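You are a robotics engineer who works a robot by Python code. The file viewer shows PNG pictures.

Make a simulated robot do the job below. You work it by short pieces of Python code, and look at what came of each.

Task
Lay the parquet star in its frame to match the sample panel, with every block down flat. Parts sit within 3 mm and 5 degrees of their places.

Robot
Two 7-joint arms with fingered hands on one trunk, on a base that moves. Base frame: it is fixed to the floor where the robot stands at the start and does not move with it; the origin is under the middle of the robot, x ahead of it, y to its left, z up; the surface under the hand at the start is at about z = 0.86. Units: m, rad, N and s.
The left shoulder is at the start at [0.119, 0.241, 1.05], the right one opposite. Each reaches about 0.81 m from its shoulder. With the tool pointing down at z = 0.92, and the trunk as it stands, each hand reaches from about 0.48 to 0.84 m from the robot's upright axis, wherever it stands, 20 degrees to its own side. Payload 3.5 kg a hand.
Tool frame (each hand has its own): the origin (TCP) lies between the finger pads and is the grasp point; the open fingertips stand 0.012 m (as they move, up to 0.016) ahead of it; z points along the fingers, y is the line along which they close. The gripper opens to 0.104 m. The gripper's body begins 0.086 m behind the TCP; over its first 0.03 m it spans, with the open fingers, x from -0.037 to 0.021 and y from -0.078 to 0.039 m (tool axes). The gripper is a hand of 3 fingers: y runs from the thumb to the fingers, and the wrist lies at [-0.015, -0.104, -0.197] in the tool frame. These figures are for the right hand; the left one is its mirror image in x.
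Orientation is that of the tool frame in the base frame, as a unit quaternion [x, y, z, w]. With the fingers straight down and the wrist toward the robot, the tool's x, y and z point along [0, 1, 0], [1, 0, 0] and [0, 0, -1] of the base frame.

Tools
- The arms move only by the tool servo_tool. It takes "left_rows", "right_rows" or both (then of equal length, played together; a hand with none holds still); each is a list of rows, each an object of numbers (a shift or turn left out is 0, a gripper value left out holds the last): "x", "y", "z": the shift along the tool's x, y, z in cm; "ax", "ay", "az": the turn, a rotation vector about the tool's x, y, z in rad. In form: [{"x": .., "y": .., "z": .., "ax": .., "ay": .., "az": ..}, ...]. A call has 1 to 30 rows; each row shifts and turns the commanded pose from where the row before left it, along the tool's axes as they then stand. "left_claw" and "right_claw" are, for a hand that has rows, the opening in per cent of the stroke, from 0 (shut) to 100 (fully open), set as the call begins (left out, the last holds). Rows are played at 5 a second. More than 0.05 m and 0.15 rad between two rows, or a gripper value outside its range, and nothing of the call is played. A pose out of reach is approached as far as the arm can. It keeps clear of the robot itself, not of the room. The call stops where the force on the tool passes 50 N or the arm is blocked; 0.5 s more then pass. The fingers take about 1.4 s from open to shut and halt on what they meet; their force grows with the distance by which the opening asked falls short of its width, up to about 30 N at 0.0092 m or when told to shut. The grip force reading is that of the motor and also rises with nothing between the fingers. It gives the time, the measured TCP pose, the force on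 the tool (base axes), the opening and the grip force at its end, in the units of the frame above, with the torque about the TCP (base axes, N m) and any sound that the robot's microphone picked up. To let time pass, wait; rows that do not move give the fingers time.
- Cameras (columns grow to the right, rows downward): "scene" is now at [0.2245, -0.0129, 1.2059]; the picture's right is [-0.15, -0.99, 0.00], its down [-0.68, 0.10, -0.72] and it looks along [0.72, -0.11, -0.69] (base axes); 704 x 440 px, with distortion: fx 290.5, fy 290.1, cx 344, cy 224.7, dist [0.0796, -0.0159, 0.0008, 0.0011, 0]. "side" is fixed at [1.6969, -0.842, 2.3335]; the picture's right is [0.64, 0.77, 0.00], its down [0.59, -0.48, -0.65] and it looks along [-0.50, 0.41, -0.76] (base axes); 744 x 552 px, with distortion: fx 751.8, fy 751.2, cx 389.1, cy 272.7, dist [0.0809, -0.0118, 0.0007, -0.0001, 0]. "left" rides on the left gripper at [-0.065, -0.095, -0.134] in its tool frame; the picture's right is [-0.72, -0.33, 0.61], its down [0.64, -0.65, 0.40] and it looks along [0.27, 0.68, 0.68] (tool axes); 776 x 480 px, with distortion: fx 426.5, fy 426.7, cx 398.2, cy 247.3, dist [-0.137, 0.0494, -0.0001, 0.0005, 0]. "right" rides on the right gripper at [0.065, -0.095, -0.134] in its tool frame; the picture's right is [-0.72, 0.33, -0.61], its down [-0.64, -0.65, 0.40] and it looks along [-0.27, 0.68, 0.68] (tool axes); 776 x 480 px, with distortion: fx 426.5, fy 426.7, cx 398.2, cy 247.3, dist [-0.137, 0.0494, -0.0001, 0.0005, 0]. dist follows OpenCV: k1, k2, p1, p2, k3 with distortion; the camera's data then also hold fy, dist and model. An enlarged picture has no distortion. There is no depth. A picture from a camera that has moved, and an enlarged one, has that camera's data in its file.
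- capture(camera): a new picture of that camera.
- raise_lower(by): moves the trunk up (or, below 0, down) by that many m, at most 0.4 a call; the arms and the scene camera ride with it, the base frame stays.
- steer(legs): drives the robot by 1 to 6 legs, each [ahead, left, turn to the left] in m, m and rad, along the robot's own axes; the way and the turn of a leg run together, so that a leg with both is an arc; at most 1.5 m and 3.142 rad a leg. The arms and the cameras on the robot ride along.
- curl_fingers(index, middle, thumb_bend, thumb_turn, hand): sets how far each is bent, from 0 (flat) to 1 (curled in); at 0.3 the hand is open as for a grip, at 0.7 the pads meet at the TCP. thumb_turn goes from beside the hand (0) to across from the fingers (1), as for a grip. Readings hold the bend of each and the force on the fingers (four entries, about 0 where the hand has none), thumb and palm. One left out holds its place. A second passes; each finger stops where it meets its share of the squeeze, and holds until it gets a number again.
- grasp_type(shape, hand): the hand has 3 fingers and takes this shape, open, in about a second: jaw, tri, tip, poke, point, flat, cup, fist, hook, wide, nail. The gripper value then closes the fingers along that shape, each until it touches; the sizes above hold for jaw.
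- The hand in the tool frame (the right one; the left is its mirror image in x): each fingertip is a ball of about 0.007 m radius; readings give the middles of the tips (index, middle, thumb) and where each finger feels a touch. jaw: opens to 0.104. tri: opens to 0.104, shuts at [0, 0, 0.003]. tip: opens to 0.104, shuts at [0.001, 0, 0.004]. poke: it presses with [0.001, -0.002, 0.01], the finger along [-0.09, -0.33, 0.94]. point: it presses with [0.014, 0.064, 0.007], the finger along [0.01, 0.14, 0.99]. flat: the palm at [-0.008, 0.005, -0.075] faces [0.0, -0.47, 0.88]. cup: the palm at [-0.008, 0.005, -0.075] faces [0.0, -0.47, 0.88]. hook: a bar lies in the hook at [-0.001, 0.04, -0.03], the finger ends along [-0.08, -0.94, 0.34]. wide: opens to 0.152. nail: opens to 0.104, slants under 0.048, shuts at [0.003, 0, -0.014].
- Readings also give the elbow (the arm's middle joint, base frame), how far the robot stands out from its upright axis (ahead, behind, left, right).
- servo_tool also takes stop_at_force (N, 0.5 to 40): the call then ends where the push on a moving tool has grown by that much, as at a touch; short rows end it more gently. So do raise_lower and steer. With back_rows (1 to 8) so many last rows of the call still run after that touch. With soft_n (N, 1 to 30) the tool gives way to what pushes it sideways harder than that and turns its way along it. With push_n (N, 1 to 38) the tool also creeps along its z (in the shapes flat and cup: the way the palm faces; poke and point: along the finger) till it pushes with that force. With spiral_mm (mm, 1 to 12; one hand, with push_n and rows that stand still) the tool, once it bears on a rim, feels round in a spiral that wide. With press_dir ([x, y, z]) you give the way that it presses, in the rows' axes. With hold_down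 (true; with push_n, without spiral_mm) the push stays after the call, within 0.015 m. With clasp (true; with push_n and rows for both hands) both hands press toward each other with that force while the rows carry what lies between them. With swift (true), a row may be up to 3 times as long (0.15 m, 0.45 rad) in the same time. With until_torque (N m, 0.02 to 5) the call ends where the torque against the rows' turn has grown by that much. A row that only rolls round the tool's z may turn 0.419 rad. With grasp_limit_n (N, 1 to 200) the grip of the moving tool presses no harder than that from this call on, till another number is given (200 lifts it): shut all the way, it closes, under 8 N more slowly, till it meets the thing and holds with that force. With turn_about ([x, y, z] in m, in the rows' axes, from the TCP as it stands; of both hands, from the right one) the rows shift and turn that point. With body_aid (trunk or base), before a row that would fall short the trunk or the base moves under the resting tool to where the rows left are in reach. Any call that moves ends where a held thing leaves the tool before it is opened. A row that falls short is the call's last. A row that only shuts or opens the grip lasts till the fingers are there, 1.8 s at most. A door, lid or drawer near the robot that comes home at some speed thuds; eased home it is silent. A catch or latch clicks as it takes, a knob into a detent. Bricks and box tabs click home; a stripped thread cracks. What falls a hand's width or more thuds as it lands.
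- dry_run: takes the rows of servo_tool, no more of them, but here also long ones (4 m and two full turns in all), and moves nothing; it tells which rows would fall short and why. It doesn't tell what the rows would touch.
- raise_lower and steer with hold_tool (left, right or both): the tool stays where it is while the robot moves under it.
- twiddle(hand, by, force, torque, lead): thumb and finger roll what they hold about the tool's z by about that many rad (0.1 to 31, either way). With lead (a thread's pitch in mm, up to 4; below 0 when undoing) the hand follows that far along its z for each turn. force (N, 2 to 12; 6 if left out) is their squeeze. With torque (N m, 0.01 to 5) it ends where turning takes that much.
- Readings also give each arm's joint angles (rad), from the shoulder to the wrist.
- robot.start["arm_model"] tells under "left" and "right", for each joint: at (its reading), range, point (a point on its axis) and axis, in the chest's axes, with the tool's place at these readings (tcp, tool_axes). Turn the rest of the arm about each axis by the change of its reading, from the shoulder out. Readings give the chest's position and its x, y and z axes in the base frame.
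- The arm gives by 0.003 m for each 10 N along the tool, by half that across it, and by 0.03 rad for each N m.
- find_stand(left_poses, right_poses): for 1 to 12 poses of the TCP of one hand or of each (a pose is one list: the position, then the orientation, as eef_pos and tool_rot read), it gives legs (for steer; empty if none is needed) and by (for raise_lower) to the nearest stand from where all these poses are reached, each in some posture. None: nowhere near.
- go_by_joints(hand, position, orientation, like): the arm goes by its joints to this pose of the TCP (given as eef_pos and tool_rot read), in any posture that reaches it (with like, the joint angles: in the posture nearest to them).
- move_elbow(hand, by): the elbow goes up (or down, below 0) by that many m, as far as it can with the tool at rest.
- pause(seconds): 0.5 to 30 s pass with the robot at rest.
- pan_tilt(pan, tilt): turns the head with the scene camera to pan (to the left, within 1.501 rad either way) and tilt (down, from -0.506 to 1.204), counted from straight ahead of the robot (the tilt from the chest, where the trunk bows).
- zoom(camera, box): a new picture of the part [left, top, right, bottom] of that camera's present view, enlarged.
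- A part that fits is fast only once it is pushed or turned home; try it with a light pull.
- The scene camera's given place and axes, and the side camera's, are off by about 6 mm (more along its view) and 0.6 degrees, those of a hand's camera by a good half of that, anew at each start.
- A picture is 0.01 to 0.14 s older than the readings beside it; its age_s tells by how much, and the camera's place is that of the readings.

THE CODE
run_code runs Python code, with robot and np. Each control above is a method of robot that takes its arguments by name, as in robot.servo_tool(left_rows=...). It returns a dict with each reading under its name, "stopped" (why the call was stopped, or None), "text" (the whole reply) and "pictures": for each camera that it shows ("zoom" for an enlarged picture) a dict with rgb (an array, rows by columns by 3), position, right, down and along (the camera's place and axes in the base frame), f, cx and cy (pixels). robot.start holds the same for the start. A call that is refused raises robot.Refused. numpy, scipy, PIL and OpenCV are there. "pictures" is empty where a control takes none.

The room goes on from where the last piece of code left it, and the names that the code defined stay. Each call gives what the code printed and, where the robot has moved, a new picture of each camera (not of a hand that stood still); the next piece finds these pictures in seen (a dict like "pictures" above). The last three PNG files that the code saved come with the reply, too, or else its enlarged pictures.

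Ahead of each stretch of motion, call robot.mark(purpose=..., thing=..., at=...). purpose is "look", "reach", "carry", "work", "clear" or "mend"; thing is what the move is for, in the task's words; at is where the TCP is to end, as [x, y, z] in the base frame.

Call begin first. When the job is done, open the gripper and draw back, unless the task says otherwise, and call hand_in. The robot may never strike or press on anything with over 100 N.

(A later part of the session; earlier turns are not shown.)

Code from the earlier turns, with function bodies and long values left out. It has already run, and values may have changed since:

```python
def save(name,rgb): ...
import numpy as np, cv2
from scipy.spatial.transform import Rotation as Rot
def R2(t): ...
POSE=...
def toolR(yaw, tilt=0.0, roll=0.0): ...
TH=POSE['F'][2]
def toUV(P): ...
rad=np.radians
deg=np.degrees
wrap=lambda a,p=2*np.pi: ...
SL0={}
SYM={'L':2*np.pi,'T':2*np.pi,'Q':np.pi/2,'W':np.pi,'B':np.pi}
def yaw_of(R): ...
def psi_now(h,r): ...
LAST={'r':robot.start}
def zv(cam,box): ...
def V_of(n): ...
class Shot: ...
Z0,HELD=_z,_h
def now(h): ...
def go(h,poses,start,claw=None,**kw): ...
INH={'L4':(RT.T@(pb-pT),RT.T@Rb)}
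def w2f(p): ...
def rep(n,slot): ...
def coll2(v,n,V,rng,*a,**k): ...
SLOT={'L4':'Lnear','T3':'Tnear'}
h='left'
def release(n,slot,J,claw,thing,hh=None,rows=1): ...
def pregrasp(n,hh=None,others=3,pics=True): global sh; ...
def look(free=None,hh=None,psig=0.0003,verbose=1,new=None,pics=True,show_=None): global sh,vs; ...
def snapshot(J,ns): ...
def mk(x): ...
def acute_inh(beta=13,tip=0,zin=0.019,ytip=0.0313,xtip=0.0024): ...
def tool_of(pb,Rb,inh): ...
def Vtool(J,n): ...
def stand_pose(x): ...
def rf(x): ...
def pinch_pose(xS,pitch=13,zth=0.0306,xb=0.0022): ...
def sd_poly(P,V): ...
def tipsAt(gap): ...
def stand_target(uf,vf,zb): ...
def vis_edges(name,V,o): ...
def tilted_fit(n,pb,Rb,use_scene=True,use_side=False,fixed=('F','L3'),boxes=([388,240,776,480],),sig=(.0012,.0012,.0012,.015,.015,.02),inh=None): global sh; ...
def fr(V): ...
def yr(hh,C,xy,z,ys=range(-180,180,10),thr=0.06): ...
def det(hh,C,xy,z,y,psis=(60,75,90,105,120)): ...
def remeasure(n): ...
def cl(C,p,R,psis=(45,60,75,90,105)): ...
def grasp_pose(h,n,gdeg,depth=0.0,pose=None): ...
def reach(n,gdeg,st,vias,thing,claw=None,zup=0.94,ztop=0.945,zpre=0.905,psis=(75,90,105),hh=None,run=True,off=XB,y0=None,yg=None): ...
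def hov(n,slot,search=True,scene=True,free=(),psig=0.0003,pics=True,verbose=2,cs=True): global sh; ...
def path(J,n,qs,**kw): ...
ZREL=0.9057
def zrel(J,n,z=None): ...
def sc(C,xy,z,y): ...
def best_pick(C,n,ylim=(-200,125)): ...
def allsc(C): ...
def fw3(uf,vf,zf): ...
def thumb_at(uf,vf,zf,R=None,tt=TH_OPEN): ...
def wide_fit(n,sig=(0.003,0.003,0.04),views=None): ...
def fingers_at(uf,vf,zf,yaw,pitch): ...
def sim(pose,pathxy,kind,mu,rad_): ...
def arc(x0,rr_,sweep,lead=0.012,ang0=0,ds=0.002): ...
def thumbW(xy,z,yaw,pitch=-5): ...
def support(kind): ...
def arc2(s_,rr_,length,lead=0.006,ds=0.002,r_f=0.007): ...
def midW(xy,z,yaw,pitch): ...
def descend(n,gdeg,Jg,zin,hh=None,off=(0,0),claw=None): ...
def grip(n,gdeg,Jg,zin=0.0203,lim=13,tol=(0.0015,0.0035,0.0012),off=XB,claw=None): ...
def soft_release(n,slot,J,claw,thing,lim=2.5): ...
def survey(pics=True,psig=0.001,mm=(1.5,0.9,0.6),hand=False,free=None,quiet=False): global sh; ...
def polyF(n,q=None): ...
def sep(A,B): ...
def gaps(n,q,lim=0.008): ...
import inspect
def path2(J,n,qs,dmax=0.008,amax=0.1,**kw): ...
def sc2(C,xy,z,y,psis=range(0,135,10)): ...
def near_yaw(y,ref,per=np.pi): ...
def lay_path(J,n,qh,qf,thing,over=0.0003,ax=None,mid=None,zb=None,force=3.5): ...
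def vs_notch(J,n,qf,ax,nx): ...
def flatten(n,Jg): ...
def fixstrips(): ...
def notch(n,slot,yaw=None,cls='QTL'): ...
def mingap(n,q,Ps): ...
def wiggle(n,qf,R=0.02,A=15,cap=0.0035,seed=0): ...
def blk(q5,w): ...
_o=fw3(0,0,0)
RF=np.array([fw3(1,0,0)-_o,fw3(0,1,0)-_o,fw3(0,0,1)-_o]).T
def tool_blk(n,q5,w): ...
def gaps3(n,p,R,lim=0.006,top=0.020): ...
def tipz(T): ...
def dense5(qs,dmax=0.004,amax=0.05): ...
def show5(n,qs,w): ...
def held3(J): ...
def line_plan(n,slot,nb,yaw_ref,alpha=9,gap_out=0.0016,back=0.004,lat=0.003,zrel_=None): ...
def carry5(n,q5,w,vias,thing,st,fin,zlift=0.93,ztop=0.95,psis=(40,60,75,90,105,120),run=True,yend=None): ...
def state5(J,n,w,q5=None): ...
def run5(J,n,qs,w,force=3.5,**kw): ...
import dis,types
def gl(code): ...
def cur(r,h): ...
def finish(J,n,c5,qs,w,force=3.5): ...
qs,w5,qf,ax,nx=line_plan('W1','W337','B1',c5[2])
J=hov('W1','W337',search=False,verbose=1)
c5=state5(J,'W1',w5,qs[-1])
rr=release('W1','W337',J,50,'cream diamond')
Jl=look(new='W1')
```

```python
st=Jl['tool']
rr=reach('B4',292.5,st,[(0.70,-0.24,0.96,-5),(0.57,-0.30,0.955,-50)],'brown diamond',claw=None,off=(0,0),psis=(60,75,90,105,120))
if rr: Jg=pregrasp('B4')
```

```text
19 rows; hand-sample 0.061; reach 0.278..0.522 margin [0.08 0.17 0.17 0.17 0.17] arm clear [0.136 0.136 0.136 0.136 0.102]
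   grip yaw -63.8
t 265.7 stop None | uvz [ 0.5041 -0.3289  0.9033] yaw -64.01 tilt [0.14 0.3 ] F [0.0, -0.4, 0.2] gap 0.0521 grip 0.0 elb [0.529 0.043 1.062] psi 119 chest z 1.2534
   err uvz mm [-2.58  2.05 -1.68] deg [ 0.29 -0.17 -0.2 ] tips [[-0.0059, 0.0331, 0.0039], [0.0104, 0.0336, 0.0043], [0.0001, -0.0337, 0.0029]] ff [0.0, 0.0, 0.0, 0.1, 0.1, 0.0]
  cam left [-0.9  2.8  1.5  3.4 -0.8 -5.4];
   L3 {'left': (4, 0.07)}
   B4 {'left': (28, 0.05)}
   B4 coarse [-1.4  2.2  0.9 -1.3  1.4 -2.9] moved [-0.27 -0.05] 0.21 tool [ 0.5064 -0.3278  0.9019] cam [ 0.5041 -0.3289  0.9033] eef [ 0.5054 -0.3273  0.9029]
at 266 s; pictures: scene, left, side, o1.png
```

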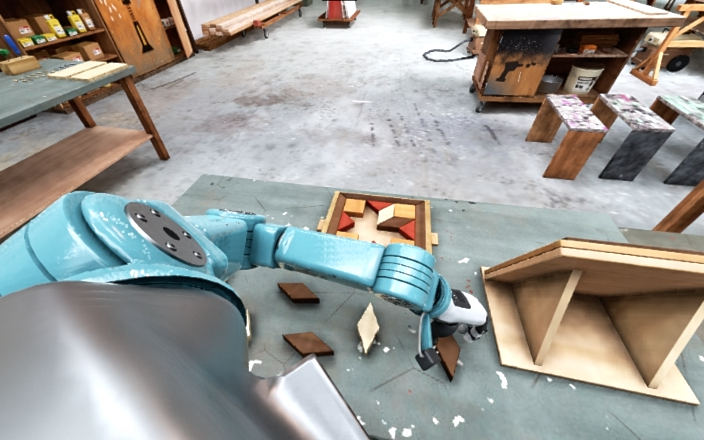

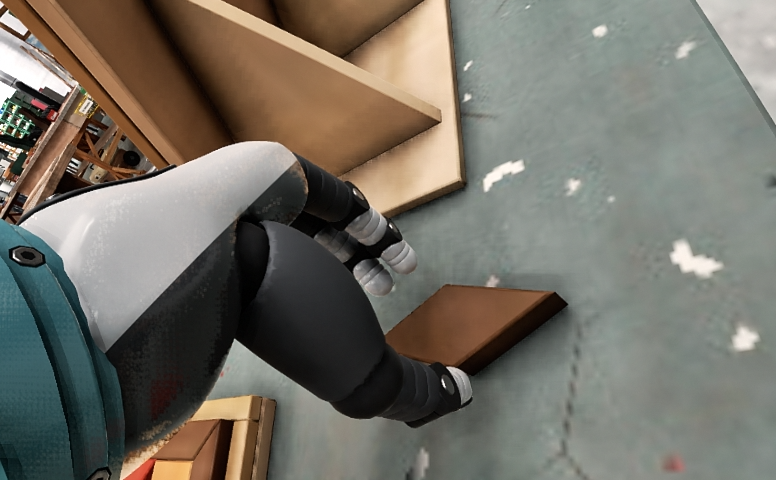

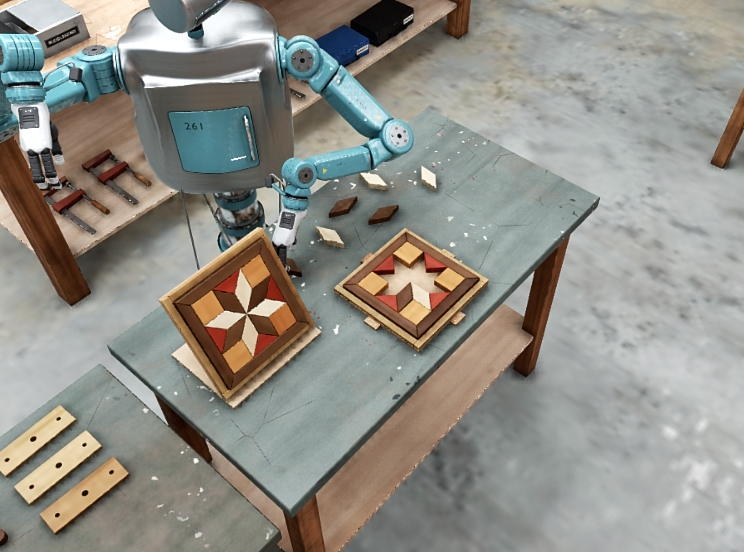

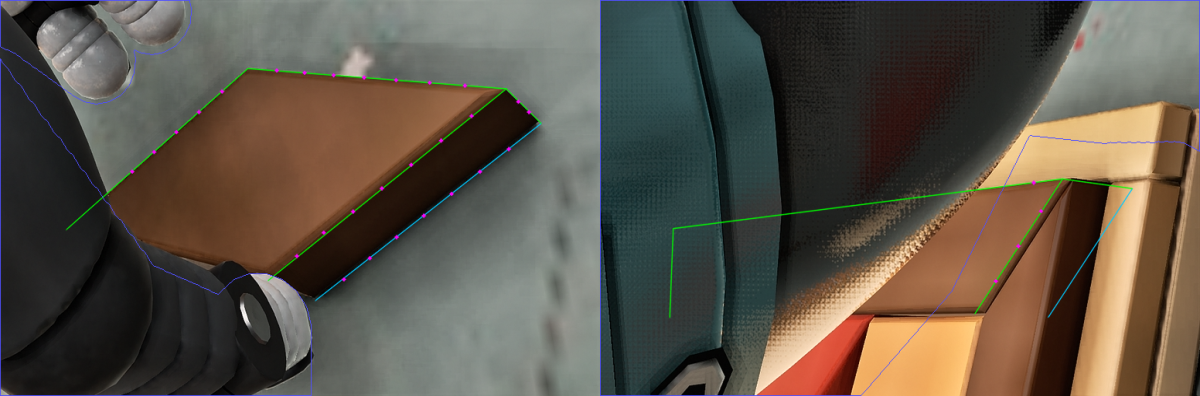

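```python
gp,Jr,Jg=grip('B4',292.5,Jg,zin=0.0197,lim=13,off=(0,0))
if Jg: flatten('B4',Jg)
s_=Shot(LAST['r'],[h]); Q=np.array([fw3(x,y,z) for x in (-0.03,0.125) for y in (-0.125,0.08) for z in (0,0.02)])
save('o1.png',zv('side',Q) if False else s_.on('side',Q,margin=1.0)['rgb'])
```

```text
t 267.1 stop None | uvz [ 0.5054 -0.3307  0.8803] yaw -63.99 tilt [0.14 0.33] F [-0.8, 0.5, -0.6] gap 0.0521 grip 0.2 elb [0.525 0.043 1.054] psi 119 chest z 1.2532
   err uvz mm [-1.03  0.23  0.24] deg [ 0.3  -0.19 -0.39] tips [[-0.0059, 0.0331, 0.0039], [0.0104, 0.0336, 0.0043], [0.0001, -0.0337, 0.0029]] ff [0.0, 0.0, 0.1, 0.0, 0.0, 0.1]
   at grip: off in tool xyz mm [ 0.46 -0.06 -0.16] yaw -0.11
  closed t 268.6 gap 0.0344 grip 13.3 ff [8.1, 3.9, 0.0, 0.0, 12.0, 0.0] F [0.0, 0.0, 0.0] 
   tips [[-0.0058, 0.0223, 0.0045], [0.011, 0.0233, 0.0043], [0.0, -0.0259, 0.0028]] touch [[-0.0061, 0.0181, 0.004], [0.0113, 0.0174, 0.0039], [0.0001, -0.0207, 0.0035]]
   coarse [ 0.7  1.4 -0. ] [-0.3 -0.1  0.4] score 16.5
   in hand [-3.3 -1.3 19.8] before 19.8 block z 0.1 tilt [ 0.64 -0.79]
at 269 s; pictures: scene, left, side, o2.png, o1.png
```

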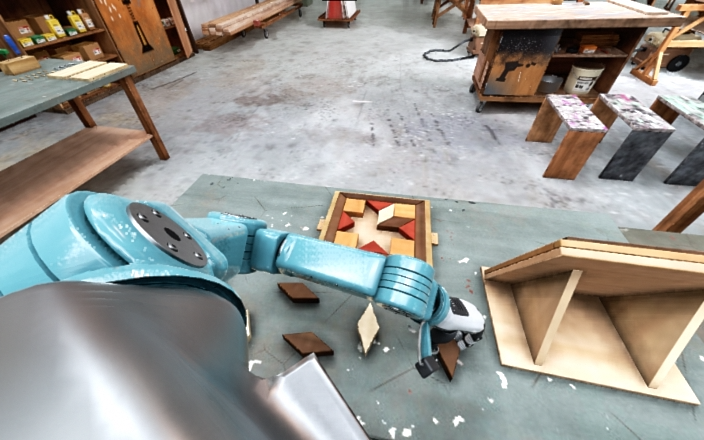

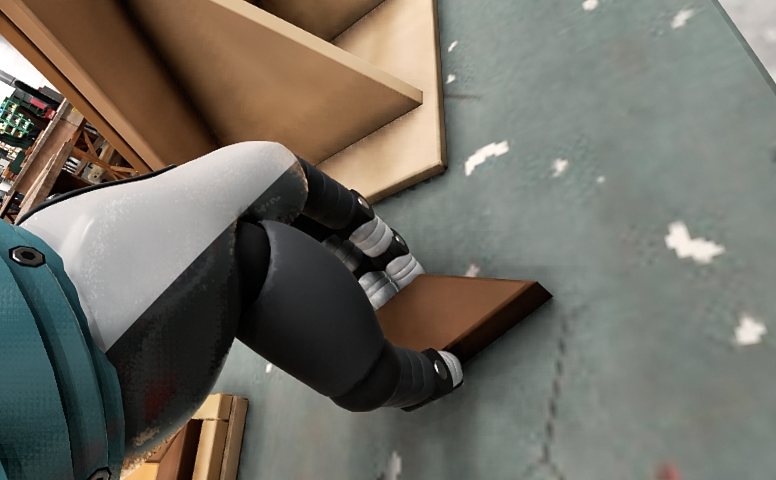

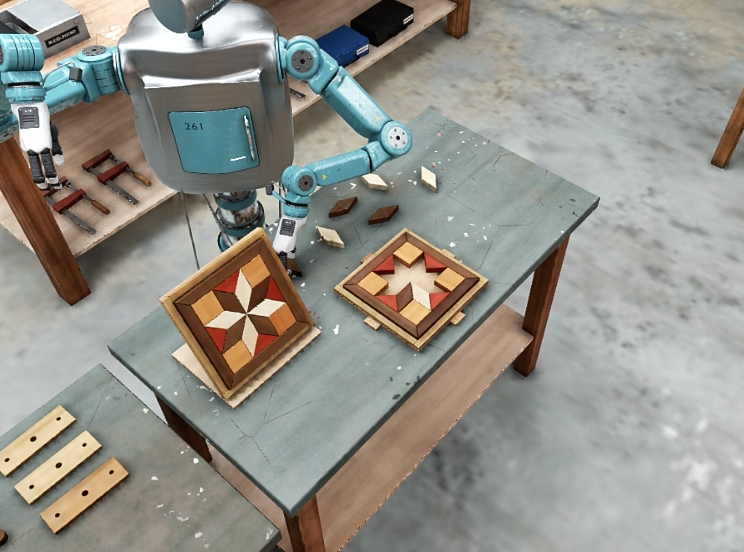

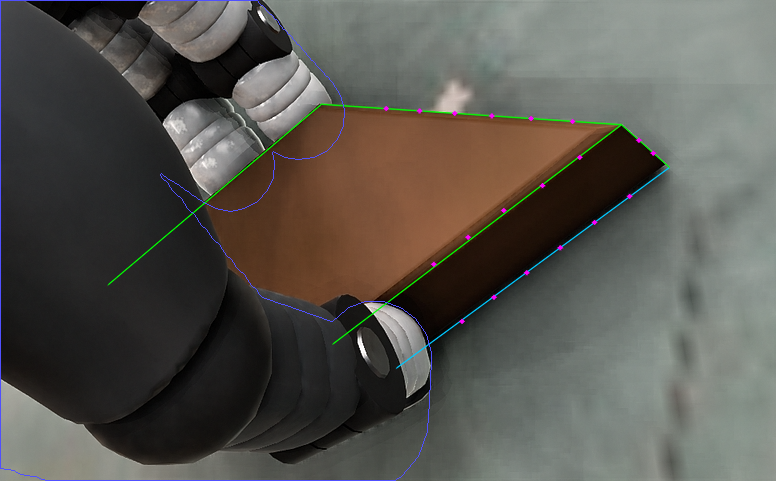

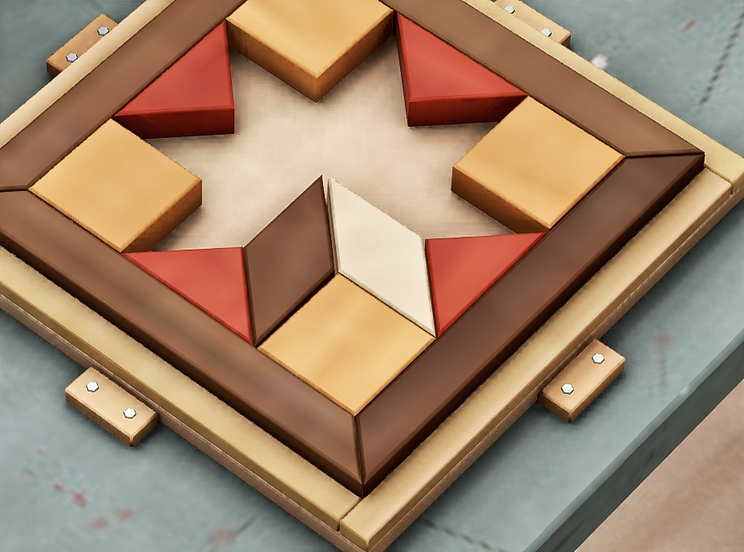

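```python
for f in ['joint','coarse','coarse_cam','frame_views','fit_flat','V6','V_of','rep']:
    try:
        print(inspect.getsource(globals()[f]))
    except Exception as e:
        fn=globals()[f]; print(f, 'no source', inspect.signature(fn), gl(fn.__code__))
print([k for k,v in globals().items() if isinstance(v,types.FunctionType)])
```

```text
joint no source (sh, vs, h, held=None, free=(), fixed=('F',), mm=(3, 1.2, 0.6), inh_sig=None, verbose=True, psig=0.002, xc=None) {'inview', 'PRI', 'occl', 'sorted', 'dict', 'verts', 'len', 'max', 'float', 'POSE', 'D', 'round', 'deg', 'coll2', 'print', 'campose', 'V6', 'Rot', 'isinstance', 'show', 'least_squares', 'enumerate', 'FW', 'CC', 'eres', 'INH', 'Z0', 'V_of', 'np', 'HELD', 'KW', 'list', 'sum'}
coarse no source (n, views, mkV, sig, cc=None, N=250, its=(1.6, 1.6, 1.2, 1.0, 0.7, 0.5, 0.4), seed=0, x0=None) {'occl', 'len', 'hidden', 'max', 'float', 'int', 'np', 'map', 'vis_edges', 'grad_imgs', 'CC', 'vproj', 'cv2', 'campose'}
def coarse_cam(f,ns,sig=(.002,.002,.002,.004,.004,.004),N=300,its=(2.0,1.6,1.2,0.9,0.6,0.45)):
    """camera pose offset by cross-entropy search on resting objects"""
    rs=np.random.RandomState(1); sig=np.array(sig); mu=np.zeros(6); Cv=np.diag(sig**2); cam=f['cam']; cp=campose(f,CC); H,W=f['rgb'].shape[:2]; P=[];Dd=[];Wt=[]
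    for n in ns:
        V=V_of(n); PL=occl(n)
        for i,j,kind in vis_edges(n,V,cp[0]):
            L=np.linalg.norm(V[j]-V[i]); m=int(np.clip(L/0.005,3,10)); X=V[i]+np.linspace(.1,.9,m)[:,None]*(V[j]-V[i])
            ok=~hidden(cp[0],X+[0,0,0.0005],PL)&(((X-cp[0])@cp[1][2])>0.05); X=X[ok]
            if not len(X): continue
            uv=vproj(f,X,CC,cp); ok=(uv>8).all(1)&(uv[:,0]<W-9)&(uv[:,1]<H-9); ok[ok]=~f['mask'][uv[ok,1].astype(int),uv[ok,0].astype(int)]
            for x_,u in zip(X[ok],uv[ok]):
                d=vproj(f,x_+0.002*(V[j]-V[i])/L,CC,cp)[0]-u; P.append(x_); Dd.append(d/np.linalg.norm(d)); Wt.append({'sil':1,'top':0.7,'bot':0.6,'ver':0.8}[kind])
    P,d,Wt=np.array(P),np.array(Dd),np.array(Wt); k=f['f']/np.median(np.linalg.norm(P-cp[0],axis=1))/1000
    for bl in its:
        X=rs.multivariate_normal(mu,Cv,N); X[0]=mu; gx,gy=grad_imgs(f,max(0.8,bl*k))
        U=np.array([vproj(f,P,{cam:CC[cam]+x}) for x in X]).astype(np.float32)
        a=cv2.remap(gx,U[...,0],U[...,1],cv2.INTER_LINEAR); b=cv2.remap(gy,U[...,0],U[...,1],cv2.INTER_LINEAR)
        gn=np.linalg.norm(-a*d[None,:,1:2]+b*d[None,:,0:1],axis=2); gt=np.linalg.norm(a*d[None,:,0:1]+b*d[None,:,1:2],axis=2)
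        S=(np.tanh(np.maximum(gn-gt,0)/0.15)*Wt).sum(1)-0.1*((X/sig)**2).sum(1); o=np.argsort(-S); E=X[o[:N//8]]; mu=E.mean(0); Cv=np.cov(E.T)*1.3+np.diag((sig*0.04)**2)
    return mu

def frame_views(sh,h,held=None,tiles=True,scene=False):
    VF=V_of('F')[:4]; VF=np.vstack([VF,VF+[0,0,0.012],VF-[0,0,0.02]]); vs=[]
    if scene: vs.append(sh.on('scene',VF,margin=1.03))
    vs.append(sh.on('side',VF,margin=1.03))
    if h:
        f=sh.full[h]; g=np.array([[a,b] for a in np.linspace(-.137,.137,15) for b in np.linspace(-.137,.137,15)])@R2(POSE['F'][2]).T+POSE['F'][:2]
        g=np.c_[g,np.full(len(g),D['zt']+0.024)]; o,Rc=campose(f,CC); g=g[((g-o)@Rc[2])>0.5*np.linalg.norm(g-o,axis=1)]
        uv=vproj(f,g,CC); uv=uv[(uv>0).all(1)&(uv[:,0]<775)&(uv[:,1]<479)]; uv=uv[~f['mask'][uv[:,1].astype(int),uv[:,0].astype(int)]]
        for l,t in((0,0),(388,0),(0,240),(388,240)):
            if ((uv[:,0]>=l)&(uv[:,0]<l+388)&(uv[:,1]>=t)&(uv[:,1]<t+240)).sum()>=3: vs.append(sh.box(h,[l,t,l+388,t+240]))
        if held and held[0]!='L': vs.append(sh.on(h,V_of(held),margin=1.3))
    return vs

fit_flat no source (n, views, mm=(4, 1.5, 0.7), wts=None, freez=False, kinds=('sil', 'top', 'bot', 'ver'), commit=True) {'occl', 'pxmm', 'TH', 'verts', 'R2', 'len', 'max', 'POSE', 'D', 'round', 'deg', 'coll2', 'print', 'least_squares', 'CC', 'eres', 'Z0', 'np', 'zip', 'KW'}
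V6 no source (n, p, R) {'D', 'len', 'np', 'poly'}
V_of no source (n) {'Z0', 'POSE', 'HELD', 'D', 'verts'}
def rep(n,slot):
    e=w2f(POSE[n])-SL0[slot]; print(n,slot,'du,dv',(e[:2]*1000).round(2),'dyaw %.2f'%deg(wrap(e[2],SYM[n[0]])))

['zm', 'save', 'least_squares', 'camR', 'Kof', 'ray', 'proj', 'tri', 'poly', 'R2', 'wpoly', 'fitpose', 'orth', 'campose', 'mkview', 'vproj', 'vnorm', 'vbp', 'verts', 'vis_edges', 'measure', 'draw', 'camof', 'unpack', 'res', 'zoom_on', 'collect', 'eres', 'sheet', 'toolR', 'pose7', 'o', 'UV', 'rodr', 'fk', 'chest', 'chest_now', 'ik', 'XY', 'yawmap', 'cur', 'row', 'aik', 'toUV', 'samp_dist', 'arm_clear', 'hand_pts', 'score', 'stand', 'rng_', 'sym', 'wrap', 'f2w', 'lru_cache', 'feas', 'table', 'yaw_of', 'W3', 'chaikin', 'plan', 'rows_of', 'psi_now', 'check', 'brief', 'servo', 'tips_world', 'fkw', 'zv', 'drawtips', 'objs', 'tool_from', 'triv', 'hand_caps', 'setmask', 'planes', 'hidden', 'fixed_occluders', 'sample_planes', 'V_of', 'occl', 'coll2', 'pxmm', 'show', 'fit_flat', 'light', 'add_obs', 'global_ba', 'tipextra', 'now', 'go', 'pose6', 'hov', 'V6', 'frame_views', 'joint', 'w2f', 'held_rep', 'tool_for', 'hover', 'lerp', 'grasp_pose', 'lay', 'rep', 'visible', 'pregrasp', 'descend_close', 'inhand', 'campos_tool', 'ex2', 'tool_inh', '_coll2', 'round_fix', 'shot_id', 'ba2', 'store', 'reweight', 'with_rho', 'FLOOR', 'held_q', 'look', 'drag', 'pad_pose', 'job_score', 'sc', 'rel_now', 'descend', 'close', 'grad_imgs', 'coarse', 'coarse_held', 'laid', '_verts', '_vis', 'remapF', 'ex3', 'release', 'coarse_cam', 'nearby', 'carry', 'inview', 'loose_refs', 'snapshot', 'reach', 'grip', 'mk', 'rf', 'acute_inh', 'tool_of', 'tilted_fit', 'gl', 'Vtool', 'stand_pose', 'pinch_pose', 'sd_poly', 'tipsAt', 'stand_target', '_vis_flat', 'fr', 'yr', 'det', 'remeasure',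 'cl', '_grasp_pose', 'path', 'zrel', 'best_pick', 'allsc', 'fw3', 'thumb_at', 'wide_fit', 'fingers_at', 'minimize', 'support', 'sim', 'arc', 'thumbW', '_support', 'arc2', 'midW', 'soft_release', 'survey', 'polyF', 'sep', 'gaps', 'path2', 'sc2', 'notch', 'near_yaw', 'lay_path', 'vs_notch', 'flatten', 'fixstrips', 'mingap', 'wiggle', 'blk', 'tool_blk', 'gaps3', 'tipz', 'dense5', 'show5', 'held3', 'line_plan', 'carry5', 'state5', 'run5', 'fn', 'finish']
at 269 s; pictures: none, as the robot has not moved
```

```python
for k_,fn_ in list(globals().items()):
    if isinstance(fn_,types.FunctionType) and fn_.__globals__ is globals():
        u_=gl(fn_.__code__)&{'gl','fn','k','G','u','m','mine','kk','Q','s_','finish','c5'}
        if u_: print(k_,u_)
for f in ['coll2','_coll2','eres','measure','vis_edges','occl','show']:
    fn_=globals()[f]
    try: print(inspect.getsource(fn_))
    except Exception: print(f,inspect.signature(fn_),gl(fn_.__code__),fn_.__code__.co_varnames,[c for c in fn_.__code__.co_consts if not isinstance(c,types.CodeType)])
print(type(J['L']),len(J['L']),[ (type(x),getattr(x,'shape',None)) for x in J['L'][0]] if not isinstance(J['L'][0],dict) else {k:(type(v),getattr(v,'shape',None)) for k,v in J['L'][0].items()})
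```

```text
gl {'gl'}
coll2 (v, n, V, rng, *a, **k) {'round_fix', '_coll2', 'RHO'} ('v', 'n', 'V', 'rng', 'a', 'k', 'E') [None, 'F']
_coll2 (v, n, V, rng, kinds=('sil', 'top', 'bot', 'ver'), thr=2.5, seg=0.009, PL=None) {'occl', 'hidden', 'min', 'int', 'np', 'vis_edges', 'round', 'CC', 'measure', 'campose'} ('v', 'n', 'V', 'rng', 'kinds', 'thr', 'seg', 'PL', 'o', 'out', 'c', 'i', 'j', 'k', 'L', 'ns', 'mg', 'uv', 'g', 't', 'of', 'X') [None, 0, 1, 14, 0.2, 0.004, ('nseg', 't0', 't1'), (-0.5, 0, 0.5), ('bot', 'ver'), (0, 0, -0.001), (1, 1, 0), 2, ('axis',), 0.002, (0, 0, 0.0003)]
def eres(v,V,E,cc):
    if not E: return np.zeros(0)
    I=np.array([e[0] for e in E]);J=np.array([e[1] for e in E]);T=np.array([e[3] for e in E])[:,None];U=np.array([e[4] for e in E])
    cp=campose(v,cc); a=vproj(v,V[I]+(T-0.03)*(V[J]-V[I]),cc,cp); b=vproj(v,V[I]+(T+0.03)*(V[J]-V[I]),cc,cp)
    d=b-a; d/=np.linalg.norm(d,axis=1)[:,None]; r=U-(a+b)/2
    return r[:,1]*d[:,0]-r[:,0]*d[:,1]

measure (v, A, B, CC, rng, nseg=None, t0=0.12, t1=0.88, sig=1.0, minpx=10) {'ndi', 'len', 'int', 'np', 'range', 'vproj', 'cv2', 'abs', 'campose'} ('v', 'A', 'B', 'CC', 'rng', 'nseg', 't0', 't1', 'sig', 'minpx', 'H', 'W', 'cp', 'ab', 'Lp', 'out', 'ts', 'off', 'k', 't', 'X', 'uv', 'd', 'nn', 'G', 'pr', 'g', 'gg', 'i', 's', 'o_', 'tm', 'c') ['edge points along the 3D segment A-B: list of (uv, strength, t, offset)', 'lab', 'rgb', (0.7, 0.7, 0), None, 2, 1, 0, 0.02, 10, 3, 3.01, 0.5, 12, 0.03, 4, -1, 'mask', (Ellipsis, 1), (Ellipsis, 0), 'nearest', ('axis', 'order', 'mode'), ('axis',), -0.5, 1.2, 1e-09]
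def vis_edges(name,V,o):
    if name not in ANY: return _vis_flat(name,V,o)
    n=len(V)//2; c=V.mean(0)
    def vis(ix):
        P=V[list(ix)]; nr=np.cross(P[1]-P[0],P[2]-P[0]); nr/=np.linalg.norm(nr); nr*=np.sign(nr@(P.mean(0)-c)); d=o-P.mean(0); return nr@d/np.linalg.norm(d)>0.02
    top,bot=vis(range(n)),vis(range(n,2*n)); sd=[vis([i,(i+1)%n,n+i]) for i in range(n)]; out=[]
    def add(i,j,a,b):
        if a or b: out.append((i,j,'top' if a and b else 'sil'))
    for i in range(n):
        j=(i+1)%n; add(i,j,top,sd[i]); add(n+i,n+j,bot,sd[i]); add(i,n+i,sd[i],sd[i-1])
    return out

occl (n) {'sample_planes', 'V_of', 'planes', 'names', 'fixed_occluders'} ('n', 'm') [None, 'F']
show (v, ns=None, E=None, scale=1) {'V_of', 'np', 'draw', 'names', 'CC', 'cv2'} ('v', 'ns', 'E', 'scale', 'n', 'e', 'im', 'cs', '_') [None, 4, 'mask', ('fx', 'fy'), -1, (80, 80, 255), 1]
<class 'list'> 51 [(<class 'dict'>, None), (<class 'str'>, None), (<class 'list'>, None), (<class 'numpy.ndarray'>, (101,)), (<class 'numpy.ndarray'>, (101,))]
at 269 s; pictures: none, as the robot has not moved
```

```python
_coll2_all=coll2; SEAM={'on':True}
def seam_edge(n,V,i,j,t):
    m_=len(V)//2
    if i%m_==j%m_: 
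        X=V[i][:2]; nr=X-V[:m_,:2].mean(0); nr/=np.linalg.norm(nr); X=X+nr*0.001; tol=0.002
    else:
        X=(V[i]+t*(V[j]-V[i]))[:2]; d=(V[j]-V[i])[:2]; nr=np.array([d[1],-d[0]])/np.linalg.norm(d); nr*=np.sign(nr@(X-V[:m_,:2].mean(0))); X=X+nr*0.0032; tol=0.0
    for m in SLOT:
        if m==n or m in HELD: continue
        W=V_of(m); W=W[:len(W)//2,:2].astype(np.float32)*1000
        if cv2.pointPolygonTest(W,(float(X[0]*1000),float(X[1]*1000)),True)>-tol*1000: return True
    return False
def coll2(v,n,V,rng,*a,**k):
    E=_coll2_all(v,n,V,rng,*a,**k)
    if SEAM['on'] and n in SLOT and n not in HELD: E=[e for e in E if not seam_edge(n,V,e[0],e[1],e[3])]
    return E
print(list(HELD))
Js=survey(mm=(2.5,1.5,0.9,0.6),free=[m for m in SLOT if m[0]!='L'])
```

```text
['B4']
  cam scene [ 1.6  0.5  1.6  0.5 -3.1  0. ];  cam side [-0.   0.   0.2 -0.  -0.  -0.3];
   F {'scene': (50, 0.18), 'side': (221, 0.1)}
L4 Lnear du,dv [-0.26 -0.86] dyaw 0.16
T3 Tnear du,dv [-0.59  1.14] dyaw 1.13
L2 Lleft du,dv [-0.74  0.02] dyaw 0.05
L3 Lright du,dv [ 0.04 -0.03] dyaw 0.15
T4 Tfar du,dv [-0.53 -1.45] dyaw -0.02
Q4 Q225 du,dv [-0.48 -0.14] dyaw 0.38
Q3 Q135 du,dv [-0.64  0.16] dyaw 0.10
L1 Lfar du,dv [-0.35  0.95] dyaw 0.38
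T2 Tleft du,dv [0.48 0.38] dyaw 0.39
T1 Tright du,dv [-1.04 -0.3 ] dyaw 0.23
Q2 Q315 du,dv [ 0.48 -0.17] dyaw 0.14
Q1 Q45 du,dv [-0.57  0.29] dyaw -0.03
B1 B292 du,dv [-1.23 -1.33] dyaw 0.93
W1 W337 du,dv [-0.35 -0.62] dyaw 0.30
at 269 s; pictures: o1.png, o2.png
```

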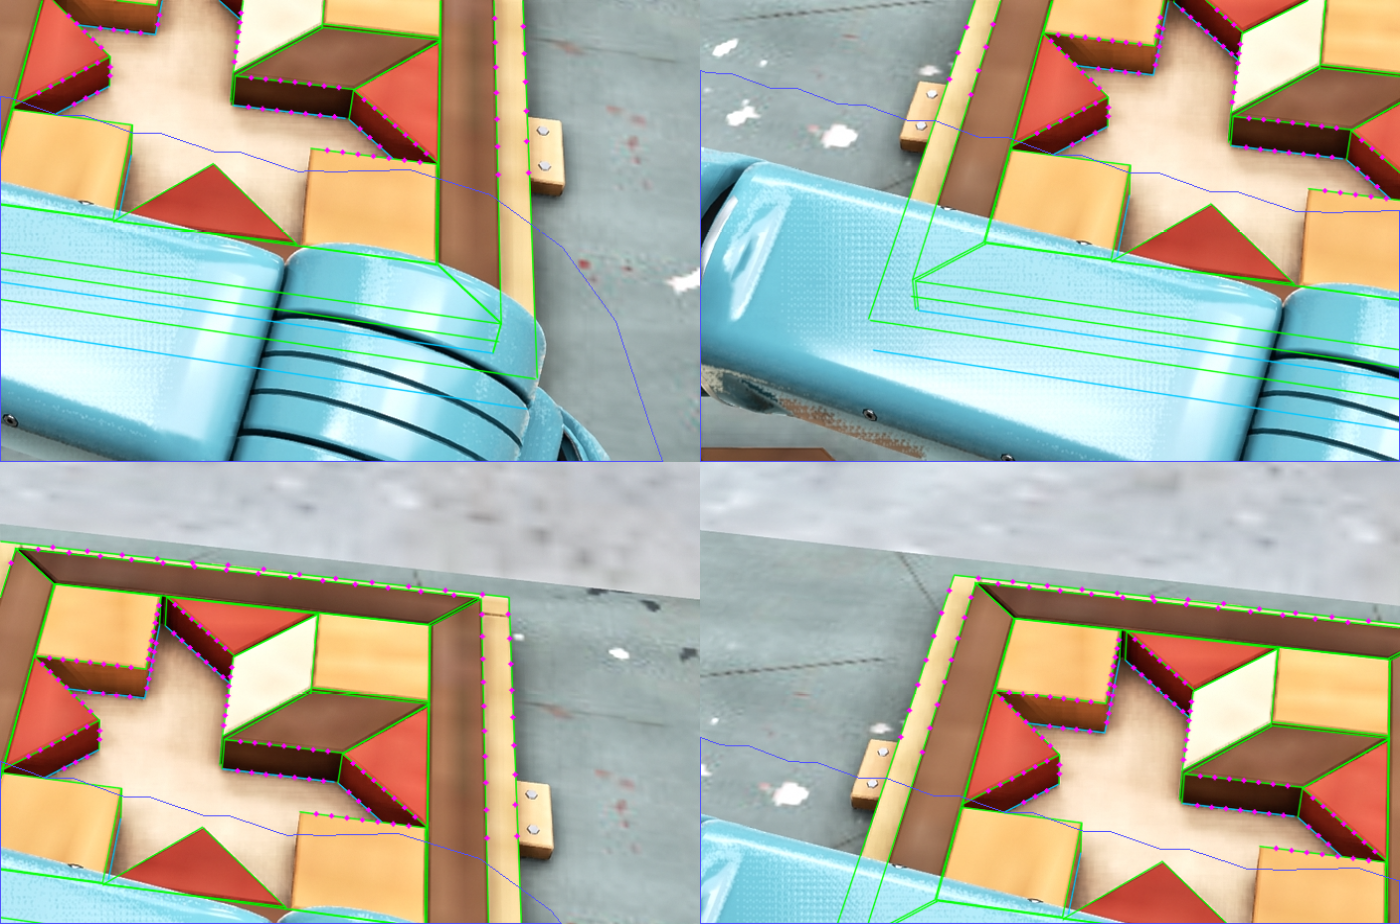

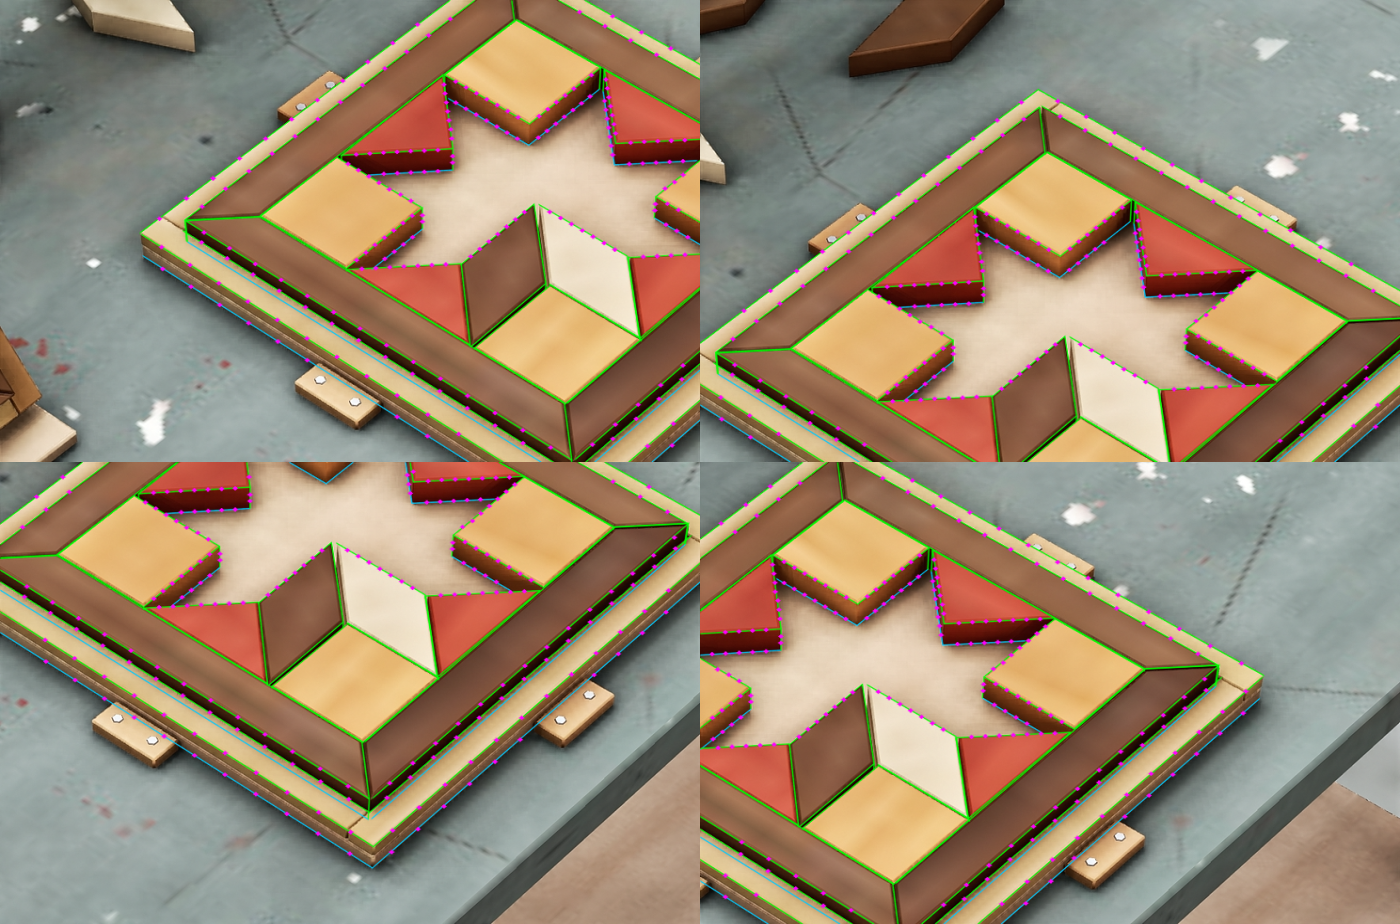

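```python
def setrel(n,du=None,dv=None,dy=None):
    q=w2f(POSE[n]); s0=SL0[SLOT[n]]
    if du is not None: q[0]=s0[0]+du/1000
    if dv is not None: q[1]=s0[1]+dv/1000
    POSE[n][:2]=fw3(q[0],q[1],0)[:2]
    if dy is not None: POSE[n][2]+=rad(dy)-wrap(q[2]-s0[2],SYM[n[0]])
setrel('T4',0.4,-0.5); setrel('W1',0.5,-0.62); setrel('B1',-1.2,-0.4); setrel('T3',-0.45,1.16,0.65)
for n in ('T4','W1','B1','T1'): print(n,gaps(n,w2f(POSE[n]),0.004))
def yref_for(n,yawdeg): return np.arctan2(*((RF.T@toolR(TH+rad(yawdeg))@INH[n][1])[[1,0],0]))
qs,w5,qf,ax,nx=line_plan('B4','B22','W1',yref_for('B4',-45),gap_out=0.0012,zrel_=ZREL+0.0005-_o[2]-INH['B4'][0][2]); show5('B4',qs,w5)
T_=tool_blk('B4',qs[0],w5); print(toUV(T_[0])[0],deg(wrap(yaw_of(T_[1])-TH)))
```

```text
T4 {'L1': -0.4, 'Q2': 0.9, 'Q1': 2.2, 'W1': 0.5}
W1 {'T4': 0.5, 'L1': 0.4, 'Q2': 0.3, 'B1': 1.6}
B1 {'L3': 1.0, 'T1': 0.5, 'Q2': 1.7, 'W1': 1.6}
T1 {'L3': 0.3, 'Q4': 0.8, 'Q2': 2.8, 'B1': 0.5}
wall Q1 t [1. 0.] nr [0. 1.] notch [1.06 0.5 ]
  [44.6 23.8 26.7] [22.5  9. ] {} tips [38.9 41.  46.7]
  [44.6 23.8 22.7] [22.5  9. ] {'B1': 6.0, 'W1': 5.4} tips [34.9 37.  42.7]
  [44.6 23.8 18.7] [22.5  9. ] {'B1': 5.3, 'W1': 4.8} tips [30.9 33.  38.7]
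  [44.6 21.7 18.7] [22.5  9. ] {'T4': 4.7, 'B1': 3.2, 'W1': 2.7} tips [30.9 33.  38.7]
  [44.6 19.6 18.7] [22.5  9. ] {'T4': 3.2, 'B1': 1.1, 'W1': 0.6} tips [30.9 33.  38.7]
  [44.6 19.6 18. ] [22.5  6.8] {'T4': 3.2, 'Q1': 3.7, 'B1': 1.2, 'W1': 0.6} tips [31.  32.6 37.3]
  [44.6 19.6 17.2] [22.5  4.5] {'T4': 3.3, 'L1': 3.7, 'Q1': 1.3, 'B1': 1.3, 'W1': 0.7} tips [31.  32.2 35.8]
  [44.6 19.6 16.5] [22.5  2.2] {'T4': 3.4, 'L1': 3.7, 'Q1': 1.2, 'B1': 1.4, 'W1': 0.8} tips [31.  31.7 34.3]
  [44.6 19.6 15.7] [22.5  0. ] {'T4': 3.5, 'L1': 3.7, 'Q1': 1.2, 'B1': 1.6, 'W1': 1.0} tips [31.  31.2 32.8]
  [44.6 19.6 14.1] [22.5  0. ] {'T4': 3.5, 'L1': 3.7, 'Q1': 1.2, 'B1': 1.6, 'W1': 1.0} tips [29.3 29.6 31.2]
  [46.7 20.2 14.1] [22.5  0. ] {'T4': 2.4, 'L1': 1.6, 'Q1': 0.6, 'B1': 2.5, 'W1': 1.6} tips [29.3 29.6 31.2]
  [48.9 20.8 14.1] [22.5  0. ] {'T4': 1.3, 'L1': -0.6, 'Q1': -0.0, 'B1': 4.4, 'W1': 2.2} tips [29.3 29.6 31.2]
[ 0.8361 -0.1527  0.9189] -44.03633821515435
at 269 s; pictures: none, as the robot has not moved
```

```python
def line_plan(n,slot,nb,yaw_ref,alpha=9,gap_out=0.0012,back=0.003,lat=0.0025,dz=0.0005,over=0.0005,fin_out=None):
    qf,ax,nx,b=notch(n,slot); s=np.sign((qf[:2]-w2f(POSE[nb])[:2])@nx)
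    t=R2(-s*rad(22.5))@ax; nr=R2(s*np.pi/2)@t; y=near_yaw(qf[2],yaw_ref); a=rad(alpha)
    outer=[m for m in gaps(n,qf,0.004) if m[0] in 'QTL']
    wall=max([m for m in outer if m[0] in 'QT'],key=lambda m:(w2f(POSE[m])[:2]-qf[:2])@nr)
    p0=qf[:2]-t*back; p0=p0+nr*sep(polyF(n,np.r_[p0,y]),polyF(wall))
    zr=ZREL+dz-_o[2]-INH[n][0][2]; zc=0.0218-0.0195*np.sin(a)
    p1=p0-nr*gap_out; ph=p0+nr*lat; pf=p0-nr*(gap_out if fin_out is None else fin_out)
    while min(sep(polyF(n,np.r_[pf,y]),polyF(m)) for m in outer if m!=wall)>0: pf=pf+t*0.0001
    qf=np.r_[pf,y]
    qs=[np.r_[ph,y,zc+0.008,a],np.r_[ph,y,zc,a],np.r_[p1,y,zc,a],np.r_[p1,y,max(zr,zc-0.0195*np.sin(a)),0],np.r_[p1,y,zr,0],np.r_[pf+t*over,y,zr,0]]
    print('wall',wall,'final vs nominal',((pf-SL0[slot][:2])*1000).round(1),gaps(n,qf,0.004))
    return qs,nr,qf,ax,nx
qs,w5,qf,ax,nx=line_plan('B4','B22','W1',yref_for('B4',-45))
qh=qs[0].copy(); qh[3]+=0.004
rr=carry5('B4',qh,w5,[(0.66,-0.25,0.955,-55)],'brown diamond',Jg['tool'],qs[-1])
if rr:
    J=hov('B4','B22',verbose=1); c5=state5(J,'B4',w5,qh)
```

```text
wall Q1 final vs nominal [ 0.6 -0.2] {'T4': 0.8, 'L1': -0.1, 'Q1': 1.2, 'B1': 3.2, 'W1': 1.0}
15 rows; hand-sample 0.065; reach 0.289..0.481 margin [-0.43 -0.07  0.21  0.21  0.21  0.21] arm clear [0.135 0.135 0.135 0.135 0.135 0.097]
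t 272.2 stop None | uvz [ 0.8362 -0.1524  0.924 ] yaw -44.07 tilt [6.29 6.94] F [-0.2, 0.9, -0.6] gap 0.034 grip 12.7 elb [0.568 0.09  1.151] psi 103 chest z 1.254
   err uvz mm [-0.97  0.73  1.12] deg [ 0.06 -0.2  -0.06] tips [[-0.006, 0.0222, 0.0039], [0.011, 0.0233, 0.0043], [0.0, -0.0259, 0.0028]] ff [8.3, 4.0, 0.1, 0.0, 12.5, 0.1]
   coarse [0.5 0.5 0.5] [ 0.3  0.1 -1.5] score 14.9
  cam left [-0.6  1.4  1.1 -0.4  1.4 -2.8];  cam side [-0.  -0.   0.1 -0.1  0.  -0.4];
   F {'side': (155, 0.1), 'left': (12, 0.11)}
   B4 {'side': (50, 0.12), 'left': (38, 0.05)}
   in-hand change [ 0.04  0.47 -0.08] [-0.06  0.66  0.96]
   held vs slot: du,dv mm [-1.08  5.23] dyaw 0.24 bottom over floor mm [34.2 33.7 26.8 27.3] tilt [-0.45 -9.54] inh [-2.7 -0.3 20.2]
   tool uvz [ 0.8371 -0.1512  0.923 ] yaw -43.98
   xc [-0.9  1.2  0.3 -1.7  0.2 -1.9] reading [ 0.8362 -0.1524  0.924 ]
   held [46.7 25.  30.5] yaw 22.74 alpha 9.58 side tilt 0.45 gaps3 {} tips [43.7 45.2 50.8]
   vs plan: uphill 1.76 side -1.13 z -0.26 yaw 0.24
at 272 s; pictures: scene, left, side, o1.png
```

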